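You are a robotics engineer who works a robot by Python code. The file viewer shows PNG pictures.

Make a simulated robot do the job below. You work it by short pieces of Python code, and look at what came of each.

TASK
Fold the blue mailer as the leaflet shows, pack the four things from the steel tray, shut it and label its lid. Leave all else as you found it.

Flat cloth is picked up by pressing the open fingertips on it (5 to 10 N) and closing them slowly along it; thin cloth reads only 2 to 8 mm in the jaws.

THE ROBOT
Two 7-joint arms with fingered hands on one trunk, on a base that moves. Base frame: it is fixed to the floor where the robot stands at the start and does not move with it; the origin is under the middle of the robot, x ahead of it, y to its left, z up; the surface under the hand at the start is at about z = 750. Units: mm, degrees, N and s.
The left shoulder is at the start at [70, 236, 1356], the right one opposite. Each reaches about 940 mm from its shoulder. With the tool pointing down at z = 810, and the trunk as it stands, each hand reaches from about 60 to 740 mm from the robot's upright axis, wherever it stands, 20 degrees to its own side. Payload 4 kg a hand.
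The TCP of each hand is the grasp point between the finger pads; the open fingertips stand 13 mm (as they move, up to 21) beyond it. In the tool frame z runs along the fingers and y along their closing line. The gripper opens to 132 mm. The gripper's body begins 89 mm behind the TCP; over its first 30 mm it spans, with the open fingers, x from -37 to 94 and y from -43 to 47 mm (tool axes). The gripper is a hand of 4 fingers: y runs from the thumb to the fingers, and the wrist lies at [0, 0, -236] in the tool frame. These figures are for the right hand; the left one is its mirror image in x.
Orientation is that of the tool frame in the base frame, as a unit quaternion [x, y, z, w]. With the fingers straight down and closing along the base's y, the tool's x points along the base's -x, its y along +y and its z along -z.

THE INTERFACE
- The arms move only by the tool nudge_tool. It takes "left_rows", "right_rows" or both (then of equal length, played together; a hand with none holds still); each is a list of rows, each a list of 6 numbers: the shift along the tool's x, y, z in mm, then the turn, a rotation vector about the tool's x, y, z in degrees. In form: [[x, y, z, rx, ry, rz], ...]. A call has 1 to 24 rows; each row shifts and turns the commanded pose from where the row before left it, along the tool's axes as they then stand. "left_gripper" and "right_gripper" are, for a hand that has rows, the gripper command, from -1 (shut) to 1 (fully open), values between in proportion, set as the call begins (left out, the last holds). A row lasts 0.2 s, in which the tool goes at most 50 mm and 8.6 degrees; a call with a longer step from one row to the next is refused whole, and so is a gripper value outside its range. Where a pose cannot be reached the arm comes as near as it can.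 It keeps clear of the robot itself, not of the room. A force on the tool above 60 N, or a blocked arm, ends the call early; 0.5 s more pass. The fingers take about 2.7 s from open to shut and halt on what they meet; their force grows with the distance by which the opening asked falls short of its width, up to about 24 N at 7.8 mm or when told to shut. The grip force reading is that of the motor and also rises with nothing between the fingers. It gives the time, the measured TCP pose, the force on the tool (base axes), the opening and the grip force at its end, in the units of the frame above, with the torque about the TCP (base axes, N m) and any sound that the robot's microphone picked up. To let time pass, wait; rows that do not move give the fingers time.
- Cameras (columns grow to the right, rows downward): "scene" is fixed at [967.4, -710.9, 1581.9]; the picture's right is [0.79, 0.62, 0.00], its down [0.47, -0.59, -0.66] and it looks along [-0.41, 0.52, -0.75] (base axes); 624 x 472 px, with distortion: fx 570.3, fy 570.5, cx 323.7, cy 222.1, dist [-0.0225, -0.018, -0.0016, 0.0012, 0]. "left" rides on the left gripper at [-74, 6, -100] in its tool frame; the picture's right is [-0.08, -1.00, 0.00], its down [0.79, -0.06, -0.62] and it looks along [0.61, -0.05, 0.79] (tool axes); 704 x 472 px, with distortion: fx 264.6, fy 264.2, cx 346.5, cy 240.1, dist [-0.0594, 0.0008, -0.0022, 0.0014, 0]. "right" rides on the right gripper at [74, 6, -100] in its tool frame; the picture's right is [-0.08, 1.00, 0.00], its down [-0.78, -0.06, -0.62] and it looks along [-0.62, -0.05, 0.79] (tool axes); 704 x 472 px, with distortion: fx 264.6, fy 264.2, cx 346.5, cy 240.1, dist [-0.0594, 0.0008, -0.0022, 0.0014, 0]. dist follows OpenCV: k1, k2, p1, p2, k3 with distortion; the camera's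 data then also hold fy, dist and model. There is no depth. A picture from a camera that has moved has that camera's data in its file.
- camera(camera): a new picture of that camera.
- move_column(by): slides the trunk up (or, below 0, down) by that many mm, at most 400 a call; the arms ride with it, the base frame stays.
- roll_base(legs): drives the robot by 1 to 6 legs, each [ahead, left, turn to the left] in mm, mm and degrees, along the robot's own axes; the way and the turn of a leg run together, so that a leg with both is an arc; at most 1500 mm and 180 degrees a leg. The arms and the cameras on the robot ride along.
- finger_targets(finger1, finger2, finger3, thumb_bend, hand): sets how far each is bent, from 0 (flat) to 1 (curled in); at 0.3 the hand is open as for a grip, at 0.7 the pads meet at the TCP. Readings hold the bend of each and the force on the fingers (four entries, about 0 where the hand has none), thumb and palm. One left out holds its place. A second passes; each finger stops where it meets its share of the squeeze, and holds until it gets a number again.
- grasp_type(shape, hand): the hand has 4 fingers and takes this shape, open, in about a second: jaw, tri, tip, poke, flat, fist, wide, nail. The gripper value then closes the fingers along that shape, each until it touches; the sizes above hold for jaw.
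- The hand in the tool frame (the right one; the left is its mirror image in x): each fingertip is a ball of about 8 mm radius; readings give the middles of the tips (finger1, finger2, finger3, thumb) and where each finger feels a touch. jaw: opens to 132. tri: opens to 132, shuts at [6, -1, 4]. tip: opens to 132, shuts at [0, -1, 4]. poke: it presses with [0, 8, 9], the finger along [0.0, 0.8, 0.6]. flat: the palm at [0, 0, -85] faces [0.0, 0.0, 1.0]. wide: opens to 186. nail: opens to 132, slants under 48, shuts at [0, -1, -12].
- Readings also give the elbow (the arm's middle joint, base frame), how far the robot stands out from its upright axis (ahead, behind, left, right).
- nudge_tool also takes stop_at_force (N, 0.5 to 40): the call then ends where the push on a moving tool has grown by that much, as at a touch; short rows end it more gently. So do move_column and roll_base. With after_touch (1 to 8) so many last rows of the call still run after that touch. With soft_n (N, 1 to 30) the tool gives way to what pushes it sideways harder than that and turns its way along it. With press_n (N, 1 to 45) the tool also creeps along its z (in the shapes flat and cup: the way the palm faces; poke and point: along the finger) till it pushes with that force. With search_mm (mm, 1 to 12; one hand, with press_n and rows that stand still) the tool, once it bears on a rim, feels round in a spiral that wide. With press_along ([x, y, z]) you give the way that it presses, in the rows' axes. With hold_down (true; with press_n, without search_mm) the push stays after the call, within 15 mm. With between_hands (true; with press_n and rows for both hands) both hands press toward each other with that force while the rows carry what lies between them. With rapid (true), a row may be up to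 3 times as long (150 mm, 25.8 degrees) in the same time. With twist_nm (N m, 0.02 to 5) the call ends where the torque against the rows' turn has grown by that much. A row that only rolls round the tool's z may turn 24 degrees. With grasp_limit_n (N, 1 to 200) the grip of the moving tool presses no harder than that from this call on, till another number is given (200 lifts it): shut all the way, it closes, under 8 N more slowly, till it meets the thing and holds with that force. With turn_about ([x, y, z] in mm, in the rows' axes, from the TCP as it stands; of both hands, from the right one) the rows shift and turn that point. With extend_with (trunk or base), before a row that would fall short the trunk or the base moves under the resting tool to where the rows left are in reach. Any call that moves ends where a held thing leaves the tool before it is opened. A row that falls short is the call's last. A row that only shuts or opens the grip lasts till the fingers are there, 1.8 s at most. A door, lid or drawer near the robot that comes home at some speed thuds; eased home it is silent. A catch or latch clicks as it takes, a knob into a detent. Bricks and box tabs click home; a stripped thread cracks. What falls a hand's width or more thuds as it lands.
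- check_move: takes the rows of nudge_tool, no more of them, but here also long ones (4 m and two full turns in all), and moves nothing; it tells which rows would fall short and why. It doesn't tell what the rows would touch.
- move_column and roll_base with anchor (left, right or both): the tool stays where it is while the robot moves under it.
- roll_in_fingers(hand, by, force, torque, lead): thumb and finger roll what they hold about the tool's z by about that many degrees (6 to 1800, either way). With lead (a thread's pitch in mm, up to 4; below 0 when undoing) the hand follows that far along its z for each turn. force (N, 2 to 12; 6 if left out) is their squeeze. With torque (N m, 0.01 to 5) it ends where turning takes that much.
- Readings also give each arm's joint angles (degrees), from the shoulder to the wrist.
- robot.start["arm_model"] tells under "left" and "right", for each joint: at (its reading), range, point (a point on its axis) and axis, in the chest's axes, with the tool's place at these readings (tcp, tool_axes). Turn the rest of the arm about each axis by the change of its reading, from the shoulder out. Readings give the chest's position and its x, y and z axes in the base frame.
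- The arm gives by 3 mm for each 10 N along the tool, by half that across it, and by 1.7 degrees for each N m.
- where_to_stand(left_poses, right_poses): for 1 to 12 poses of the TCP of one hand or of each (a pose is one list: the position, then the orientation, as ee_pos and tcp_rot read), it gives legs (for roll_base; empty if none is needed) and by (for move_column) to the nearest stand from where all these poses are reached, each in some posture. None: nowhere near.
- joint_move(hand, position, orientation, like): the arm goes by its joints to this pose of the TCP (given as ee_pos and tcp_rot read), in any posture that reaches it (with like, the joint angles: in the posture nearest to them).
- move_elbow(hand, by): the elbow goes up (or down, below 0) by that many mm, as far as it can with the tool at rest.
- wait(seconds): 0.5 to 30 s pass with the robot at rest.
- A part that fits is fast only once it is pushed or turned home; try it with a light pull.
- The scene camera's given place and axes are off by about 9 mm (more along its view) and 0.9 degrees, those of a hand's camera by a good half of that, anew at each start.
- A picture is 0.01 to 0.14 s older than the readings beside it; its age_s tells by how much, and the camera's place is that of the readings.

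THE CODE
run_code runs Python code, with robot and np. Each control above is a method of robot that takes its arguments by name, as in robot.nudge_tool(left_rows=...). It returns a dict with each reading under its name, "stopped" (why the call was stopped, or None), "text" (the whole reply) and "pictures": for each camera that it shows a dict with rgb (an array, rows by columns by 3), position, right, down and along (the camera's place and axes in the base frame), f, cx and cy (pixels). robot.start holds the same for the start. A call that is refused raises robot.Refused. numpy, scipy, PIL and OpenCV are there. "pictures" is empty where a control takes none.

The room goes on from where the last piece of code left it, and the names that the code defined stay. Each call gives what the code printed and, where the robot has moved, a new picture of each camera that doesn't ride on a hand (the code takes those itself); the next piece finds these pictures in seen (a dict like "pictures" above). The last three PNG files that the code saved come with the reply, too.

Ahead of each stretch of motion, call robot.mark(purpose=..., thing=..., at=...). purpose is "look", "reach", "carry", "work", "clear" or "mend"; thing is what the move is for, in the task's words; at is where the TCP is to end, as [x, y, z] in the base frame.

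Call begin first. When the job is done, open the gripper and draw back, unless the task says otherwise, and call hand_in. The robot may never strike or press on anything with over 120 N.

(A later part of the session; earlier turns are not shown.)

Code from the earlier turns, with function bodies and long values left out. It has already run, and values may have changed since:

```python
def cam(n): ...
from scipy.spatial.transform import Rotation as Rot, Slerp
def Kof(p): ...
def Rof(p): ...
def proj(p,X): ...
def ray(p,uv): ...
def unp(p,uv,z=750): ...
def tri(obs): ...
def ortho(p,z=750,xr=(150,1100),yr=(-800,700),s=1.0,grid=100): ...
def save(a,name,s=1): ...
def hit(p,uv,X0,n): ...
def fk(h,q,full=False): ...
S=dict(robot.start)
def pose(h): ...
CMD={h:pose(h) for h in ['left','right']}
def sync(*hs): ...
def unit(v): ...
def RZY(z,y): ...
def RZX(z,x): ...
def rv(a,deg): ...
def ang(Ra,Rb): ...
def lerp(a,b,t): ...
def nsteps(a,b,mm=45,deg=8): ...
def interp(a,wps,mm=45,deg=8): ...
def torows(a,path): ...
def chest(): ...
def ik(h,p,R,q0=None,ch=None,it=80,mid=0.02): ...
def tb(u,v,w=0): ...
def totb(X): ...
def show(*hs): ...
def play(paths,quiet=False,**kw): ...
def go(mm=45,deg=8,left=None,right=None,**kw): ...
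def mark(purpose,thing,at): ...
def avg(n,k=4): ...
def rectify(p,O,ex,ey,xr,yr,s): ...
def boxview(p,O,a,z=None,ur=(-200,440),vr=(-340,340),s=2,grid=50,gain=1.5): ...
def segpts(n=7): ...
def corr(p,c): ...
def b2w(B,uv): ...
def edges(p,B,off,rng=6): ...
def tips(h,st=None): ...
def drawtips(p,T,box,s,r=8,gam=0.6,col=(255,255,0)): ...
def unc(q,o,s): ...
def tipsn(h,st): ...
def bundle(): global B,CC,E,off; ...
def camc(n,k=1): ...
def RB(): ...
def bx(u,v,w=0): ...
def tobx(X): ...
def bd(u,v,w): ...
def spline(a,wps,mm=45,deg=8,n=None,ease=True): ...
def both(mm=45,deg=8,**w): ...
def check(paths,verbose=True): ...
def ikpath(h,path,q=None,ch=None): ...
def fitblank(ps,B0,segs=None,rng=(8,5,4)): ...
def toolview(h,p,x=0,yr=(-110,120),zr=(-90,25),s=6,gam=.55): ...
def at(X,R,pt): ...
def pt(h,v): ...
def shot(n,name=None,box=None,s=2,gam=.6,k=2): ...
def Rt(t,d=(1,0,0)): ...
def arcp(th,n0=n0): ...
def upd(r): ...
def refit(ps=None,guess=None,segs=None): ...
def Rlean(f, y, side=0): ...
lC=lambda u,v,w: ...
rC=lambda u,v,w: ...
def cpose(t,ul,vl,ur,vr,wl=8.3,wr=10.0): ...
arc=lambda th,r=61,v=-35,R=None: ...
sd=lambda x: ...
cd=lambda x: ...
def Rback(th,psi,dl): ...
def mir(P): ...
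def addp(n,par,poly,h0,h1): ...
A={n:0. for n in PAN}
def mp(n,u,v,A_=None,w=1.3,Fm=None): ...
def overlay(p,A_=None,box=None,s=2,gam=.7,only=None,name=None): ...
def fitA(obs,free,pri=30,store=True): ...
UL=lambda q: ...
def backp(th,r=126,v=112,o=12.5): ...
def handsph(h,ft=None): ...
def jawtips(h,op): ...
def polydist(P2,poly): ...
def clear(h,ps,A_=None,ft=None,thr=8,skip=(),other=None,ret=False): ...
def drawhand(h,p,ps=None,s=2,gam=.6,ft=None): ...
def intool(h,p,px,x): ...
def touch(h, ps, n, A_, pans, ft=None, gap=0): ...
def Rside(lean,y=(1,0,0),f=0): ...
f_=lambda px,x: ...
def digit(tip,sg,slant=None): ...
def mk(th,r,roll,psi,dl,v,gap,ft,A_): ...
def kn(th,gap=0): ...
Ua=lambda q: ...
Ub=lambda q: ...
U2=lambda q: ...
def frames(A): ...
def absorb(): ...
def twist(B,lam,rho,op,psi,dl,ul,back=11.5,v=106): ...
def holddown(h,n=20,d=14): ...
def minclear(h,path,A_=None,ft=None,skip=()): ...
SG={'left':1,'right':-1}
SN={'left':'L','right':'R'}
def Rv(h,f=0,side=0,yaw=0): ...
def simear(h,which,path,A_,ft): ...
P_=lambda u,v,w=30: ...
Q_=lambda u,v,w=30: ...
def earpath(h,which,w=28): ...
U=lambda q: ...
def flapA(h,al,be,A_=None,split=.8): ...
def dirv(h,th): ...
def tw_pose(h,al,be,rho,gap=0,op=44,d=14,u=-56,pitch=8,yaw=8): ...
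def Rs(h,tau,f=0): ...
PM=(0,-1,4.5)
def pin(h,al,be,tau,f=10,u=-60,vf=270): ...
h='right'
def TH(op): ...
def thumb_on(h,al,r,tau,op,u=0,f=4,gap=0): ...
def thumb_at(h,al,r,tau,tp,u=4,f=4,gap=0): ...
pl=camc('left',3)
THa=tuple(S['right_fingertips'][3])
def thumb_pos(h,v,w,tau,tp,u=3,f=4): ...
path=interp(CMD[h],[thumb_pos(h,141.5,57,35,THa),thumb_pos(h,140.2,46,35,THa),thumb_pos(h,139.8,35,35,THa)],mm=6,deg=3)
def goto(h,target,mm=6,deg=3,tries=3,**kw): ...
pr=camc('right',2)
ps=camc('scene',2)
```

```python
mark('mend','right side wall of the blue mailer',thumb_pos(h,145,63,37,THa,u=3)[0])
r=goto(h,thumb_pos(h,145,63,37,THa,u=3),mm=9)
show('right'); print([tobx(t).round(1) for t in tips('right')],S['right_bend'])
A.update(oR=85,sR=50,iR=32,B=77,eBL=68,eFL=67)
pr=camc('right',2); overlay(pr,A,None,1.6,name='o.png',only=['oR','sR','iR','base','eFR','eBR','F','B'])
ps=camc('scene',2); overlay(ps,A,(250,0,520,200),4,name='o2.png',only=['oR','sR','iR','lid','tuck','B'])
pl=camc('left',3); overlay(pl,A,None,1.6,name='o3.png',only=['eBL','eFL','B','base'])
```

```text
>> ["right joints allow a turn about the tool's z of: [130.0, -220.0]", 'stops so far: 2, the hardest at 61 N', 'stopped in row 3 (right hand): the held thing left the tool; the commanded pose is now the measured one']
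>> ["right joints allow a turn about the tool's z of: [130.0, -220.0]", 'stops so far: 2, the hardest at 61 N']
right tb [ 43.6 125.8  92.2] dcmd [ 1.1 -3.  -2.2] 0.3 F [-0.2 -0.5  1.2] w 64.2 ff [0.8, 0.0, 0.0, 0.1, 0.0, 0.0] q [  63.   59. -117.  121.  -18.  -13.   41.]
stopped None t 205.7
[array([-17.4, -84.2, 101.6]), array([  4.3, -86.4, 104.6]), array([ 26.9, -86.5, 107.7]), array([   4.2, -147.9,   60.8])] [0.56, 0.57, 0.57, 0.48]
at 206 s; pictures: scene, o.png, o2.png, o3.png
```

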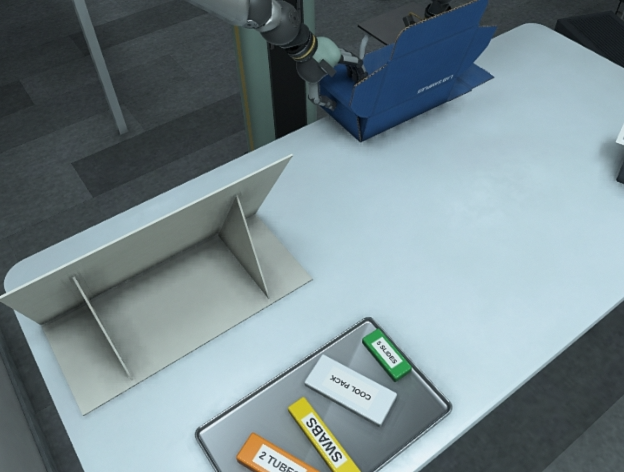

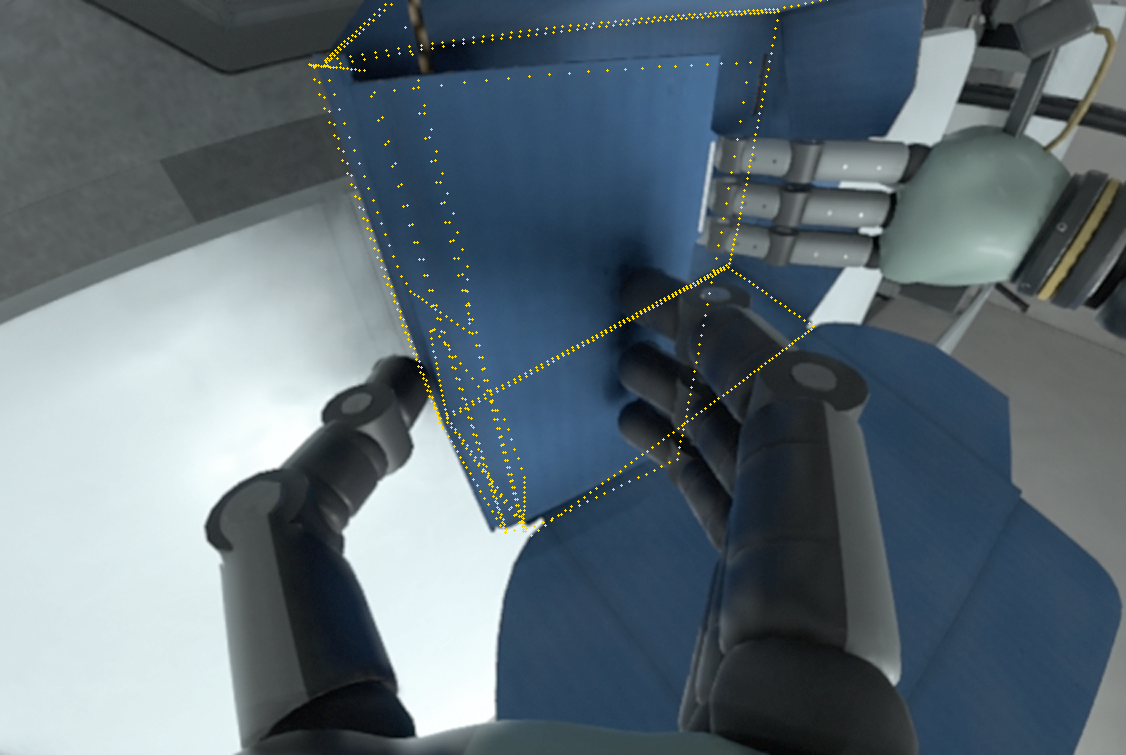

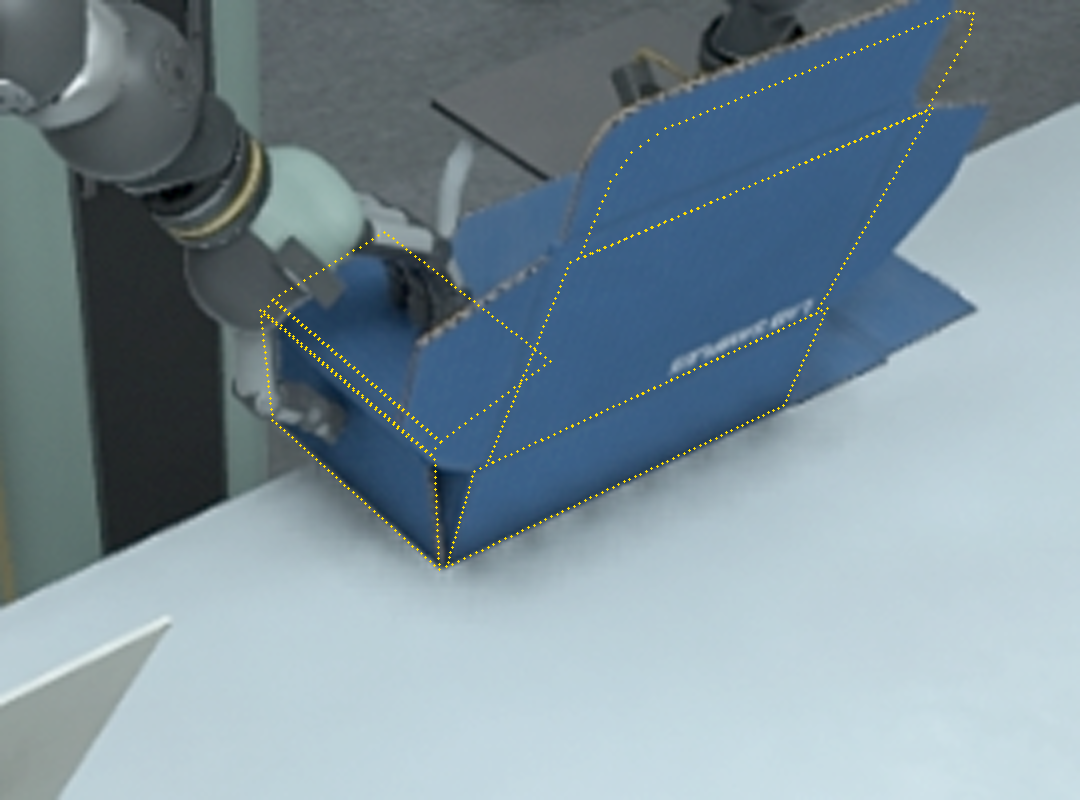

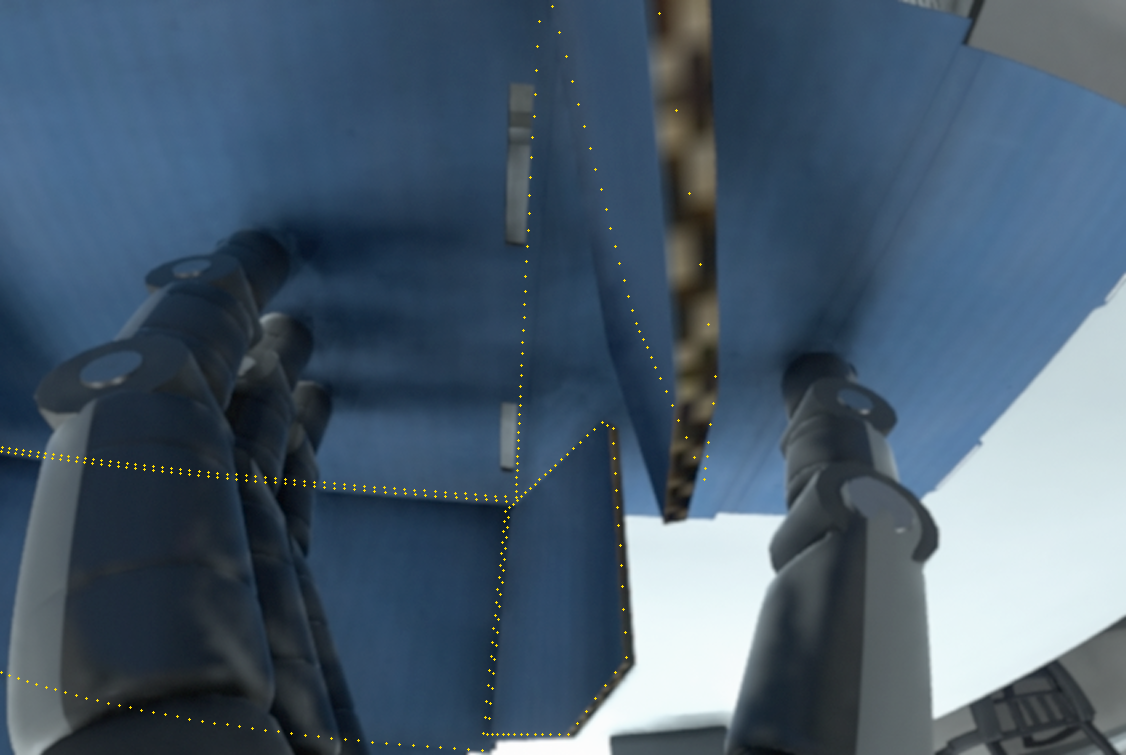

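```python
A.update(B=78.5,lid=-3,eBL=68,eFL=70,oR=83,sR=55,iR=35)
def earpin(h,A_,hgt=28,dist=48,f=12,which='B'):
    n='e'+which+SN[h]; s=SG[h]; k=1 if which=='B' else -1
    X=mp(n,k*(79+hgt),s*(123.2+dist),A_); ex=unit(mp(n,k*(79+hgt),s*(124.2+dist),A_)-X); ez=unit(mp(n,k*(80+hgt),s*(123.2+dist),A_)-X)
    nn=unit(mp(n,k*(79+hgt),s*(123.2+dist),A_,w=2.3)-X)
    return at(X,RZY(-ez*cd(f)-ex*sd(f),nn),PM)
A1=dict(A,eBL=73); A2=dict(A,eBL=73,B=92)
for A_ in (A1,A2):
    p=earpin('left',A_); print(tobx(p[0]).round(1),'open',clear('left',p,A_,jawtips('left',132),thr=16),'| shut',clear('left',p,A_,jawtips('left',3),thr=16))
sync('left')
pl1=earpin('left',A1)
path=spline(CMD['left'],[(CMD['left'][0]+bd(3,0,16),CMD['left'][1]),pl1],n=4)
for p in path: print(tobx(p[0]).round(0),clear('left',p,A,jawtips('left',132),thr=12))
r=check({'left':path+[earpin('left',A2)]})
```

```text
[ 39.7 137.9  43.8] open dL:box+14 | shut eBL:thtip-1 dL:box+14
[ 31.2 137.9  33.5] open table:f1tip+15 base:f1tip+12 dL:box+14 | shut table:f1tip+16 base:f1tip+14 eBL:thtip-1 dL:box+14 oL:f1tip+13
[ 13. 133.  33.] 
[ 20. 134.  39.] 
[ 29. 135.  43.] 
[ 40. 138.  44.] 
5 rows: every row is in reach
left fingertips at the last pose, as now bent (base frame): [[387.0, 294.0, 765.0], [405.0, 282.0, 770.0], [424.0, 269.0, 776.0], [487.0, 407.0, 773.0]]
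at 206 s; pictures: scene
```

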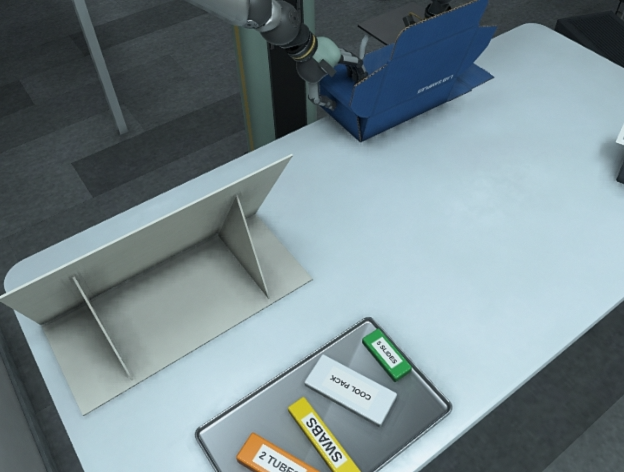

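```python
CMD['left']=(CMD['left'][0]-np.array([0,0,6.]),CMD['left'][1])
path=spline(CMD['left'],[(CMD['left'][0]+bd(3,0,22),CMD['left'][1]),pl1],n=4)
mark('reach','left back ear of the blue mailer',pl1[0])
r=play({'left':path})
show('left','right')
pl=camc('left',3); overlay(pl,A,None,1.6,name='o3.png',only=['eBL','eFL','B','base','oL'])
```

```text
>> ["left joints allow a turn about the tool's z of: [230.0, -130.0]", 'stops so far: 2, the hardest at 61 N']
left tb [ 87.  377.2  41.3] dcmd [ 0.1  1.3 -2.7] 0.6 F [-0.   0.5  0.2] w 131.5 ff [0.0, 0.0, 0.1, 0.0, 0.0, 0.0] q [ 55.  38. -92. 105. -69. -31.  42.]
right tb [ 44.  127.6  92. ] dcmd [ 1.6 -1.1 -2.4] 0.2 F [-0.2 -0.4  1.3] w 63.9 ff [1.2, 0.0, 0.1, 0.0, 0.2, 0.0] q [  63.   60. -117.  121.  -18.  -13.   41.]
stopped None t 207.6
at 208 s; pictures: scene, o3.png
```

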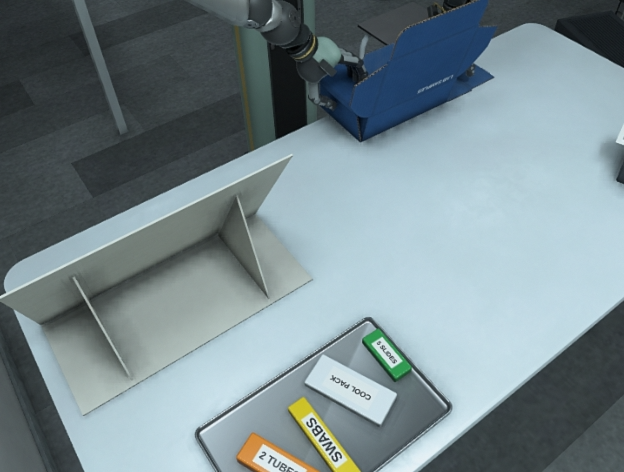

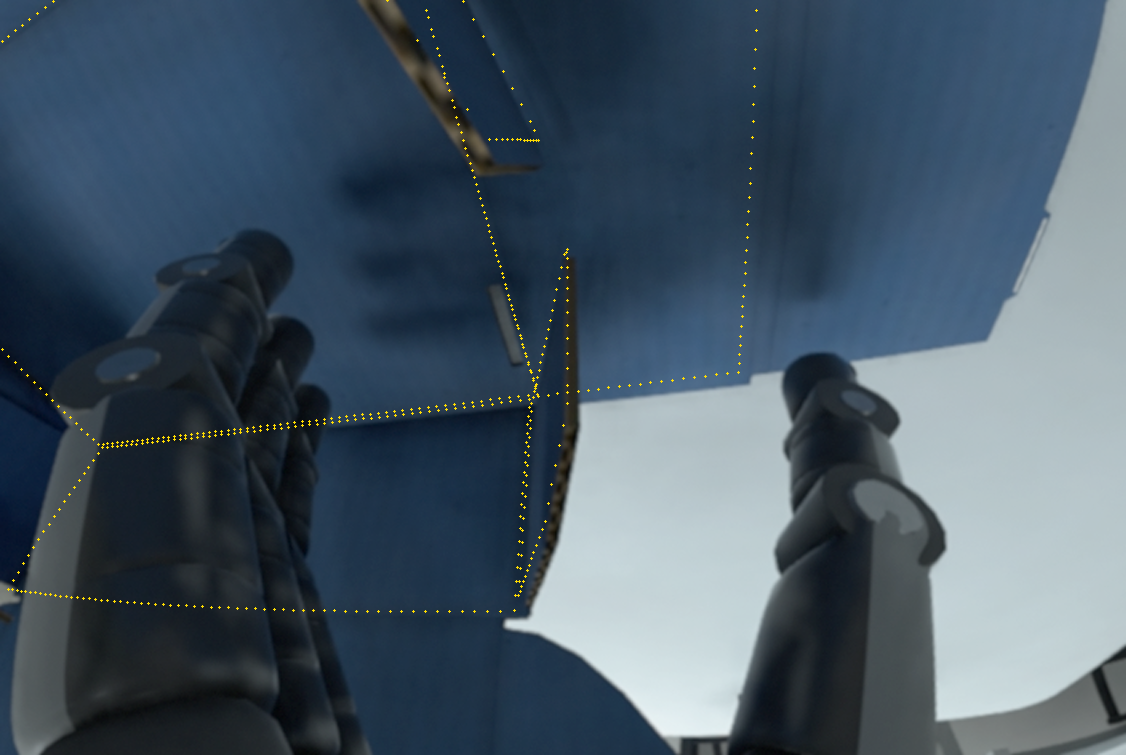

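```python
for nm,px in [('corner 79,126.7',(531,408)),('80,204.7',(750,382)),('73.2,287.2',(989,339)),('slot 27,120',(495,286)),('slot57,120',(517,363))]:
    print(nm,tobx(hit(pl,np.array(px)/1.6,bx(0,0,2.7),np.array([0,0,1.]))).round(1))
pr=camc('right',3); overlay(pr,A,None,1.6,name='o.png',only=['oR','sR','iR','base','eFR','F','B'])
ps=camc('scene',3); overlay(ps,A,(250,0,520,200),4,name='o2.png',only=['oR','lid','tuck','B','iL','oL'])
```

```text
corner 79,126.7 [ 85.1 122.9   2.7]
80,204.7 [ 84.7 209.2   2.7]
73.2,287.2 [ 78.3 293.2   2.7]
slot 27,120 [ 30.  123.7   2.7]
slot57,120 [ 62.  123.    2.7]
at 208 s; pictures: o.png, o2.png
```

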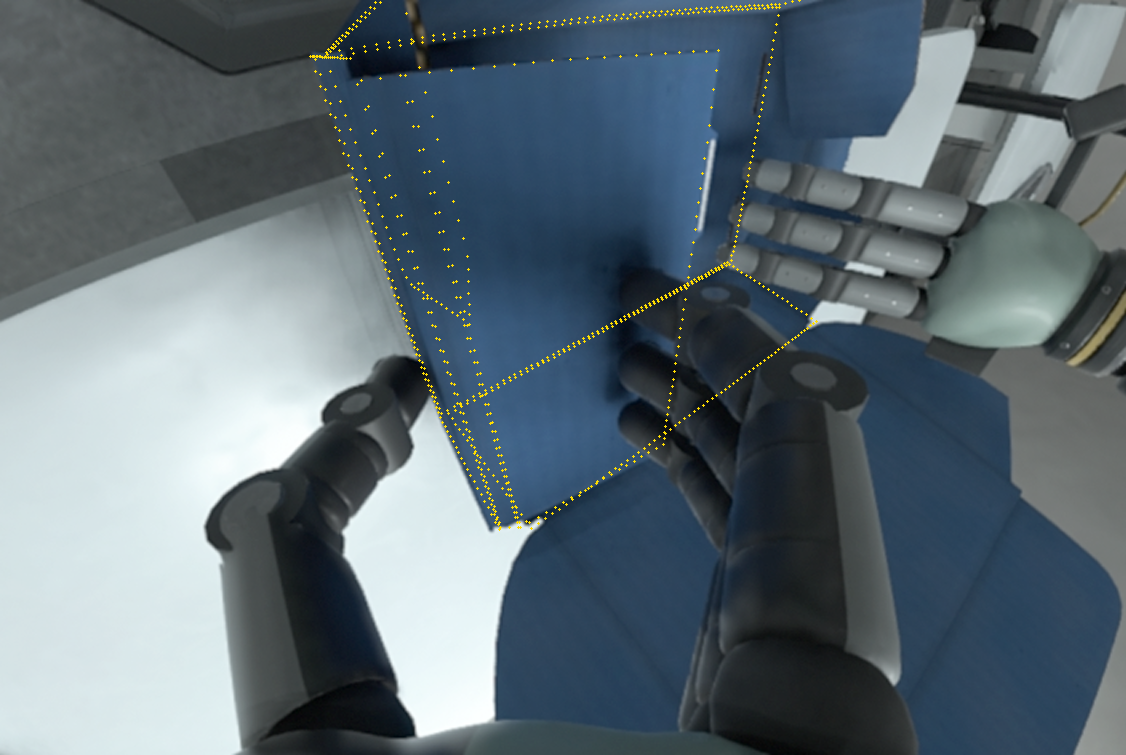

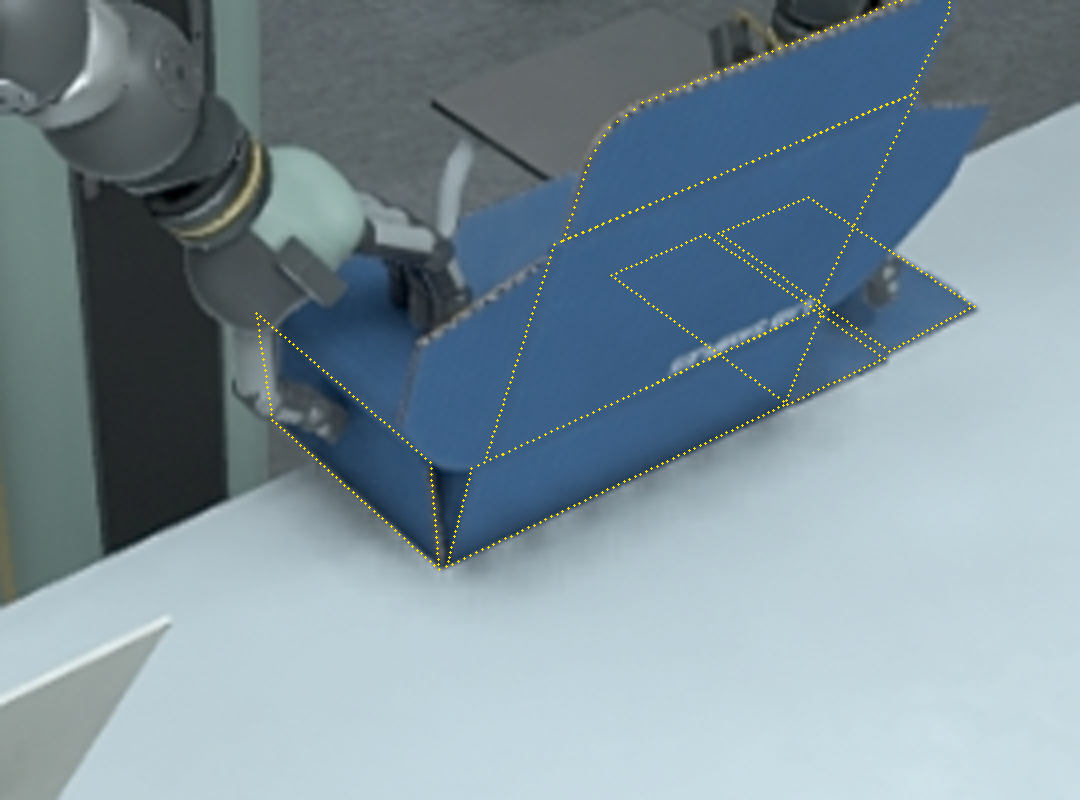

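```python
sync('left')
off=bd(2,3.5,-2)
pa=(pl1[0]+off,pl1[1])
mark('reach','left back ear of the blue mailer',pa[0])
r=play({'left':[pa]*4},left_gripper=-1,grasp_limit_n=200)
show('left'); print(S['left_fingertips'],S['left_bend'])
```

```text
>> ["left joints allow a turn about the tool's z of: [230.0, -140.0]", 'stops so far: 2, the hardest at 61 N']
left tb [ 86.6 380.3  43. ] dcmd [-2.4  1.   1. ] 0.4 F [-0.1  0.7  0. ] w 106.5 ff [0.0, 0.0, 0.0, 0.1, 0.1, 0.0] q [ 55.  39. -92. 106. -68. -31.  41.]
stopped None t 208.9
[[-23.1, 60.3, 4.6], [0.5, 59.7, 6.4], [22.8, 56.3, 4.5], [-0.9, -63.6, 3.8]] [0.39, 0.39, 0.4, 0.36]
at 209 s; pictures: scene
```

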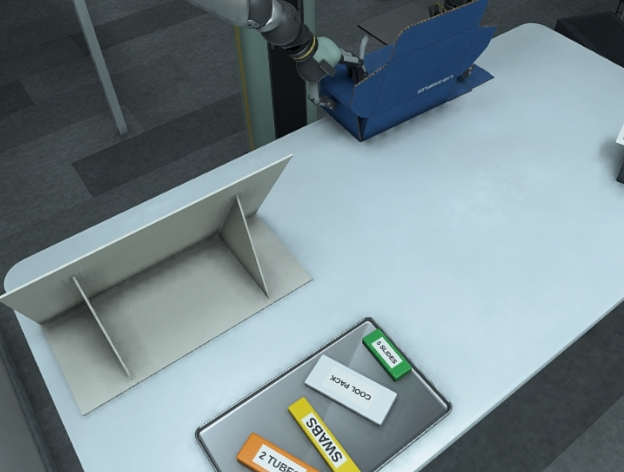

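```python
r=robot.nudge_tool(left_rows=[[0]*6],left_gripper=-1); upd(r)
show('left','right'); print(S['left_fingertips'],S['left_bend'])
pl=camc('left',2); overlay(pl,A1,None,1.6,name='o3.png',only=['eBL','eFL','B','base','oL'])
```

```text
left tb [ 86.7 380.3  43. ] dcmd [-2.3  0.9  1. ] 0.4 F [-0.1 -0.3 -0.4] w 29.7 ff [0.0, 0.0, 0.1, 0.0, 0.0, 0.0] q [ 55.  39. -92. 106. -68. -31.  41.]
right tb [ 44.  127.6  91.8] dcmd [ 1.6 -1.1 -2.6] 0.2 F [-0.1 -0.7  1.6] w 64.2 ff [1.2, 0.0, 0.0, 0.0, 0.1, 0.0] q [  63.   60. -117.  121.  -18.  -13.   41.]
stopped None t 211.7
[[-23.5, 19.2, 5.2], [0.2, 20.1, 6.3], [22.1, 17.4, 4.5], [-0.7, -28.5, 4.3]] [0.63, 0.62, 0.64, 0.58]
at 212 s; pictures: scene, o3.png
```

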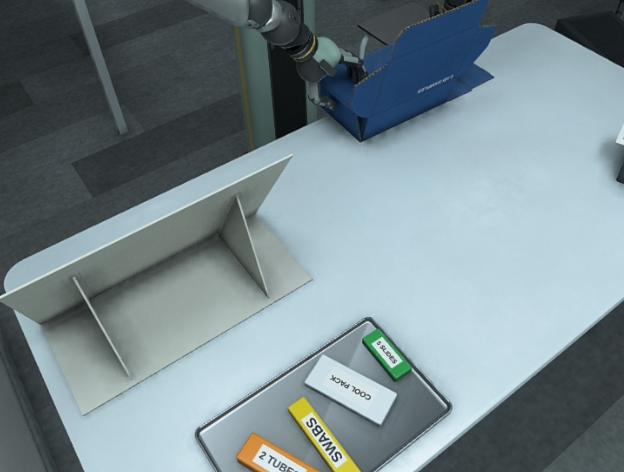

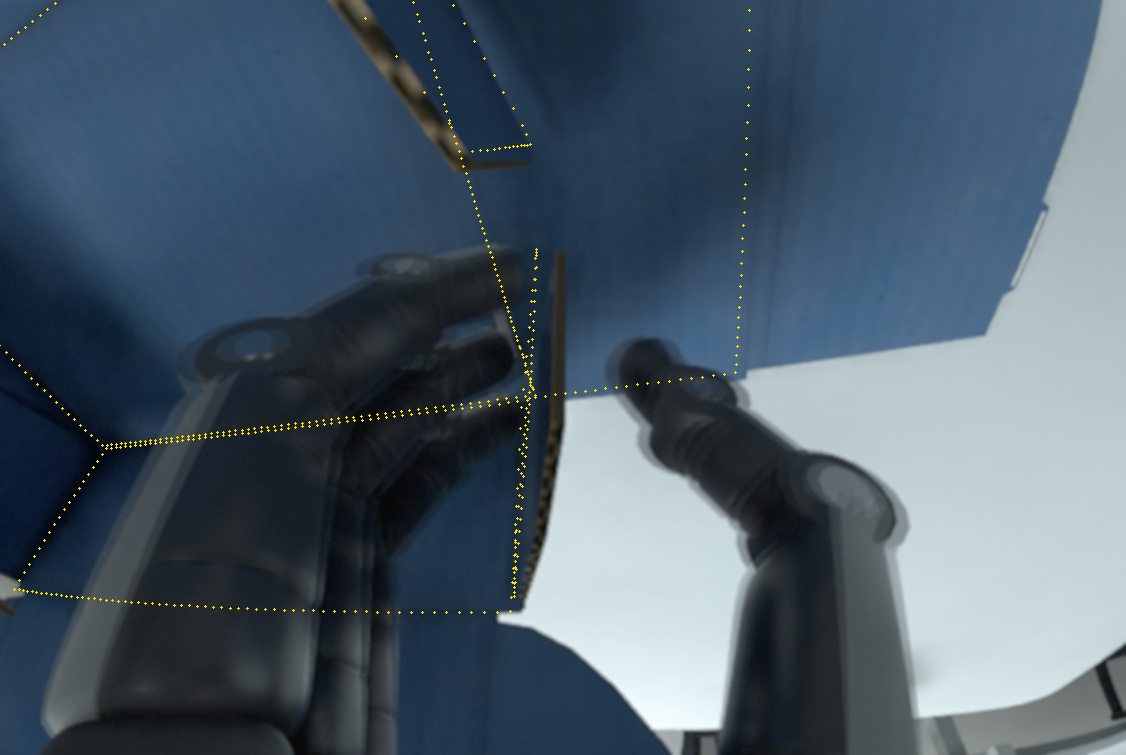

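```python
r=robot.nudge_tool(left_rows=[[0]*6],left_gripper=-1); upd(r)
show('left','right'); print(S['left_fingertips'],S['left_bend'])
pl=camc('left',2); overlay(pl,A1,None,1.6,name='o3.png',only=['eBL','eFL','B','base','oL'])
```

```text
left tb [ 86.7 380.1  42.8] dcmd [-2.3  0.7  0.8] 0.4 F [-0.4 -0.8 -0.9] w 2.4 ff [5.2, 7.2, 6.8, 0.1, 18.7, 0.0] q [ 55.  39. -92. 106. -68. -31.  41.]
right tb [ 44.3 127.7  91.8] dcmd [ 1.9 -1.  -2.6] 0.2 F [-0.2  0.   0. ] w 64.5 ff [1.0, 0.0, 0.0, 0.0, 0.0, 0.0] q [  63.   60. -117.  121.  -18.  -13.   41.]
stopped None t 213.2
[[-22.7, 3.1, 3.6], [0.3, 2.4, 4.2], [22.9, 4.8, 4.9], [0.1, -12.5, 1.6]] [0.72, 0.72, 0.72, 0.67]
at 213 s; pictures: scene, o3.png
```

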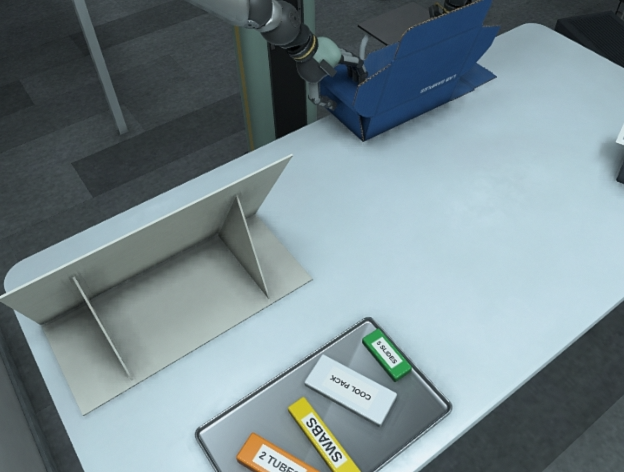

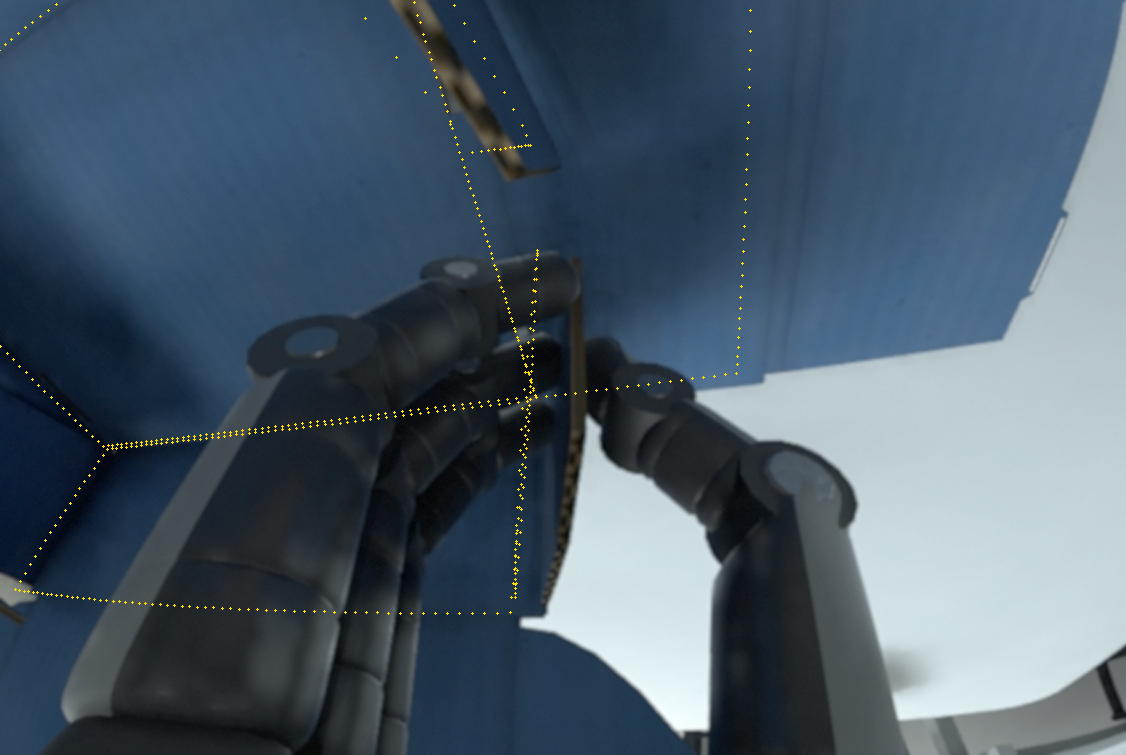

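```python
sync('left')
A.update(dv=6.5,du=1.5); absorb()
def rot_about(ps,P,axis,deg):
    Rm=Rot.from_rotvec(unit(axis)*np.radians(deg)).as_matrix(); return (P+Rm@(ps[0]-P),Rm@ps[1])
Hb=bx(81,0,2.7); ax=bd(0,-1,0)
path=[rot_about(CMD['left'],Hb,ax,d) for d in (3,6,9,11.5)]
for p in path: print(tobx(p[0]).round(1))
mark('work','back wall of the blue mailer',path[-1][0])
r=play({'left':path},stop_at_force=8)
show('left','right')
A.update(B=90,eBL=70)
pl=camc('left',2); overlay(pl,A,None,1.6,name='o3.png',only=['eBL','eFL','B','base','oL'])
pr=camc('right',3); overlay(pr,A,None,1.6,name='o.png',only=['oR','sR','iR','base','eFR','F','B'])
ps=camc('scene',3); overlay(ps,A,(250,0,520,200),4,name='o2.png',only=['oR','lid','tuck','B','iL','oL'])
```

```text
box [ 44.6 245.8   0.2] -16.208930520158862
[ 35.9 135.5  40.3]
[ 34.  135.5  37.9]
[ 32.2 135.5  35.4]
[ 30.8 135.5  33.2]
>> ["left joints allow a turn about the tool's z of: [230.0, -340.0]", 'stops so far: 2, the hardest at 61 N']
left tb [ 80.  381.5  33.5] dcmd [0.4 1.3 0.1] 0.6 F [ 0.1 -0.3  0.2] w 2.0 ff [6.3, 7.5, 7.1, 0.0, 20.9, 0.0] q [ 50.  44. -95. 113. -55. -46.  35.]
right tb [ 44.  127.7  91.7] dcmd [ 1.5 -1.  -2.7] 0.4 F [-0.8 -1.3  0.9] w 64.4 ff [0.9, 0.0, 0.0, 0.0, 0.0, 0.1] q [  63.   60. -117.  121.  -18.  -13.   41.]
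stopped None t 214.5
at 215 s; pictures: scene, o3.png, o.png, o2.png
```

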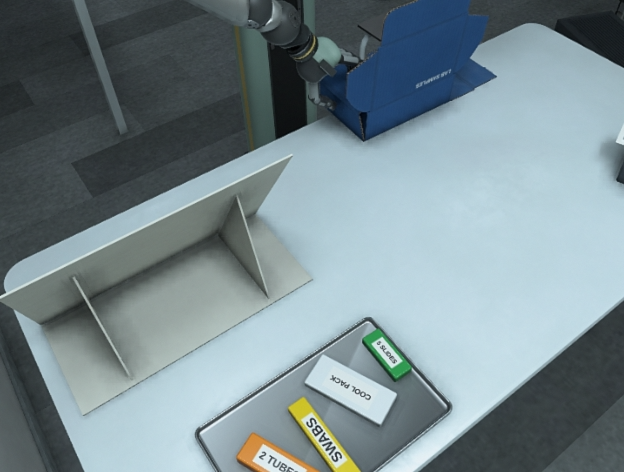

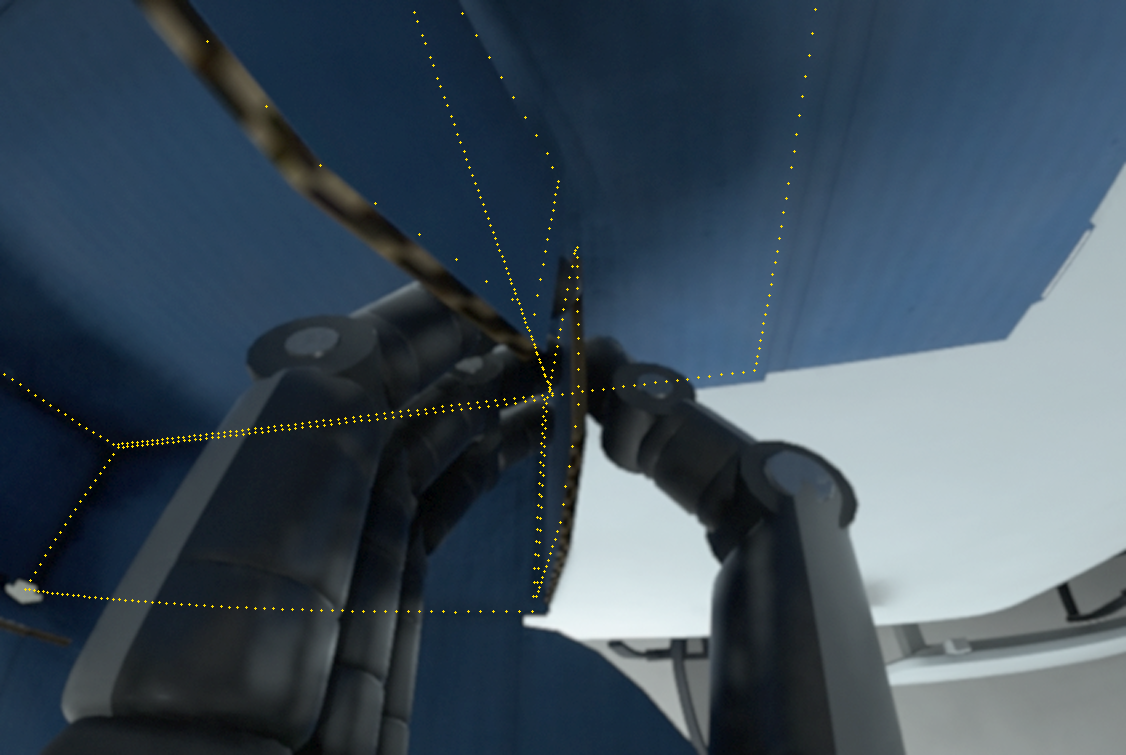

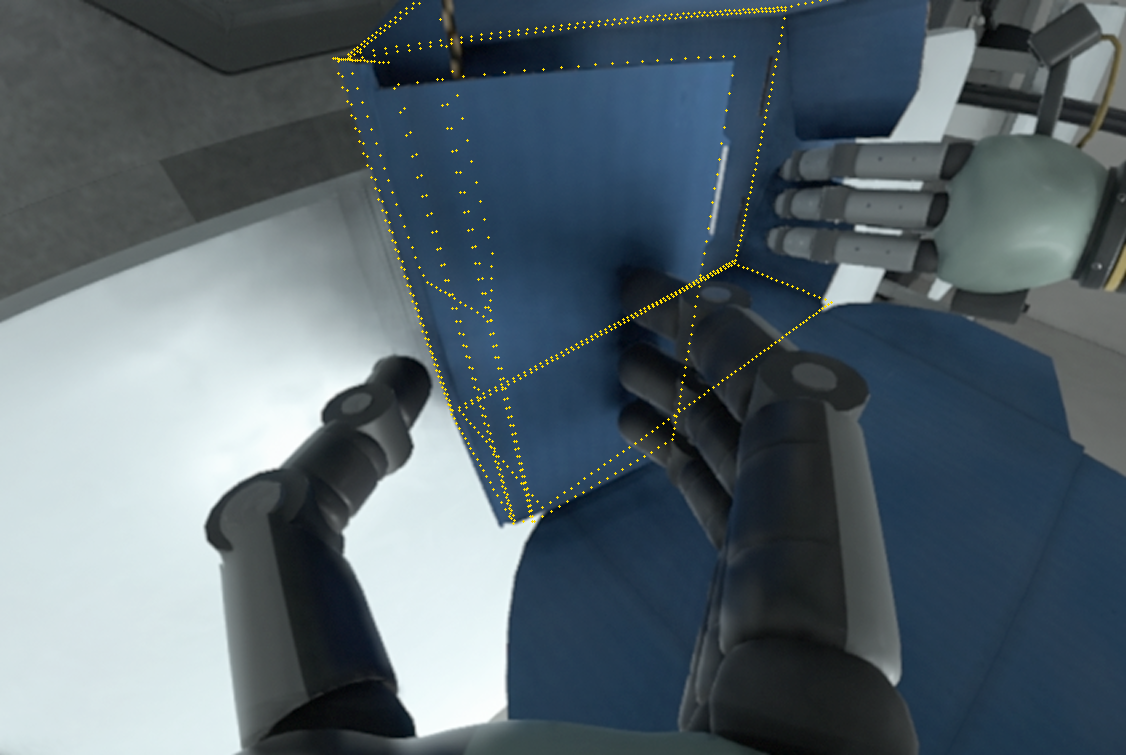

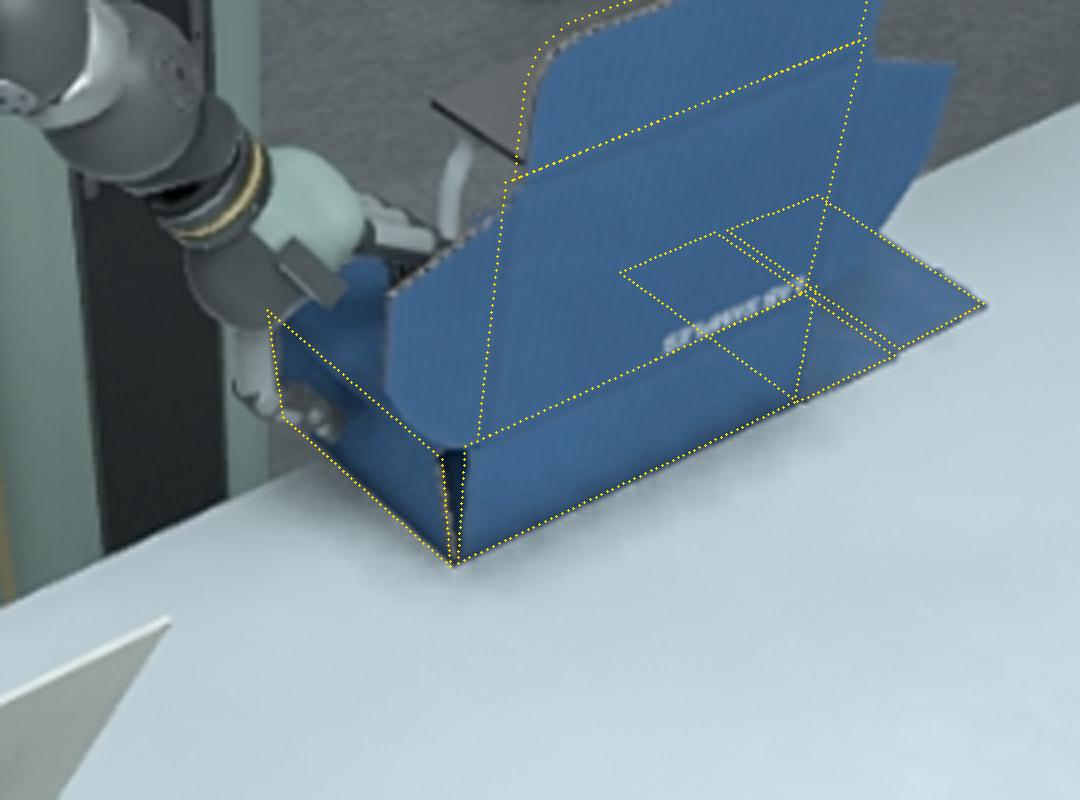

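```python
sync('left'); Rl=pose('left')[1]
mark('work','back wall of the blue mailer',pose('left')[0]-np.array([0,0,4]))
r=robot.nudge_tool(left_rows=[[0]*6]*5,press_n=9,press_along=list(Rl.T@np.array([0,0,-1.])),hold_down=True); upd(r); sync('left')
show('left','right')
A.update(B=91.5)
pr=camc('right',3); overlay(pr,A,None,1.6,name='o.png',only=['oR','sR','iR','base','eFR','F','B'])
ps=camc('scene',3); overlay(ps,A,(250,0,520,200),4,name='o2.png',only=['oR','lid','tuck','B','iL','oL'])
```

```text
left tb [ 77.7 379.6  30.3] dcmd [0. 0. 0.] 0.0 F [-2.1 -0.1  8.5] w 2.2 ff [6.0, 8.7, 8.8, 0.1, 22.8, 0.1] q [ 50.  44. -96. 112. -53. -47.  34.]
right tb [ 43.8 127.6  91.8] dcmd [ 1.4 -1.2 -2.6] 0.2 F [ 0.3 -0.1  1.5] w 64.4 ff [0.9, 0.0, 0.0, 0.0, 0.1, 0.0] q [  63.   59. -116.  121.  -18.  -12.   41.]
stopped None t 215.8
at 216 s; pictures: scene, o.png, o2.png
```

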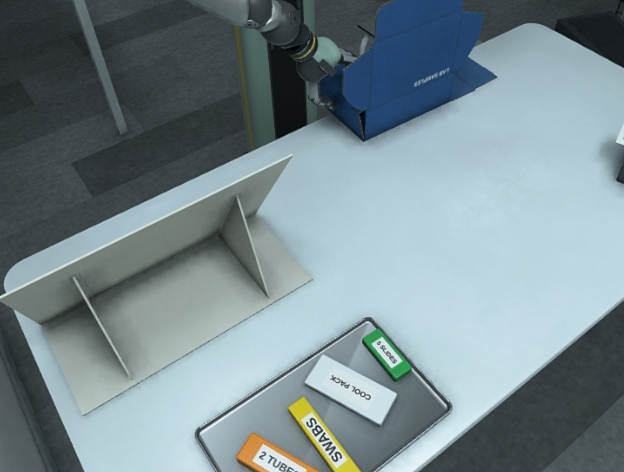

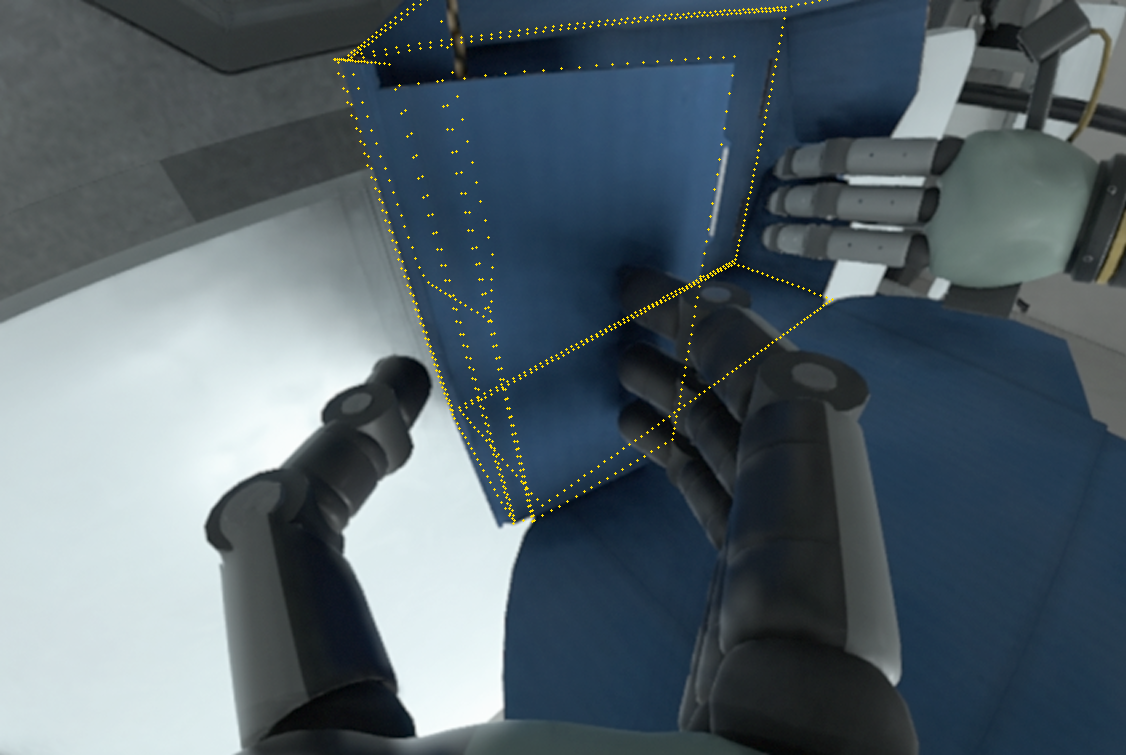

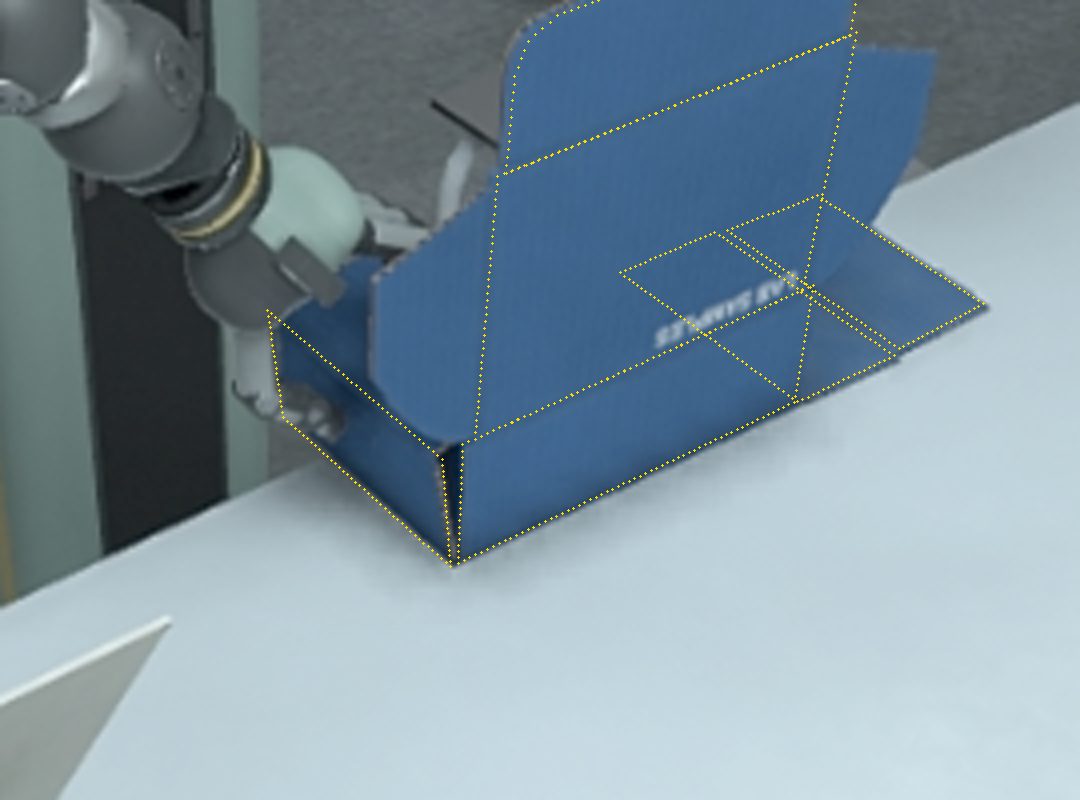

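```python
sync('right'); print([tobx(t).round(1) for t in tips('right')])
path=interp(CMD[h],[thumb_pos(h,141.5,61,34,THa,u=2),thumb_pos(h,140,50,33,THa,u=2),thumb_pos(h,140,36,33,THa,u=2)],mm=6,deg=3)
mark('work','right inner wall of the blue mailer',path[-1][0])
r=play({h:path},stop_at_force=12)
if r['stopped'] and 'left the tool' in r['stopped']:
    print([tobx(t).round(1) for t in tips('right')])
    r=goto(h,path[-1],stop_at_force=12)
show('left','right'); print([tobx(t).round(1) for t in tips('right')],S['right_bend'])
A.update(oR=90,sR=70,iR=45)
pr=camc('right',2); overlay(pr,A,None,1.6,name='o.png',only=['oR','sR','iR','base','eFR','F','B'])
ps=camc('scene',2); overlay(ps,A,(250,0,520,200),4,name='o2.png',only=['oR','sR','iR','lid','tuck','B'])
```

```text
[array([-18.9, -89.1, 102.2]), array([  3. , -91.1, 104.2]), array([ 25.6, -91.2, 107.2]), array([   2.8, -152.6,   60.4])]
>> ["right joints allow a turn about the tool's z of: [130.0, -220.0]", 'stops so far: 2, the hardest at 61 N']
left tb [ 78.  380.   30.4] dcmd [0.3 0.4 0.1] 0.1 F [-2.9  0.5  8.4] w 2.5 ff [6.5, 8.8, 7.8, 0.1, 22.7, 0.1] q [ 50.  43. -96. 112. -54. -47.  34.]
right tb [ 42.7 143.5  70.1] dcmd [-0.7  1.2  5.2] 0.4 F [0.8 0.6 7.7] w 68.3 ff [6.2, 1.0, 0.4, 0.0, 0.0, 0.0] q [  62.   54. -116.  118.  -19.  -17.   44.]
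stopped None t 218.0
[array([-20.7, -68.1,  79.7]), array([  2.4, -74.4,  82. ]), array([ 24.1, -74.4,  83.7]), array([   1.1, -138.7,   40.9])] [0.54, 0.57, 0.57, 0.48]
at 218 s; pictures: scene, o.png, o2.png
```

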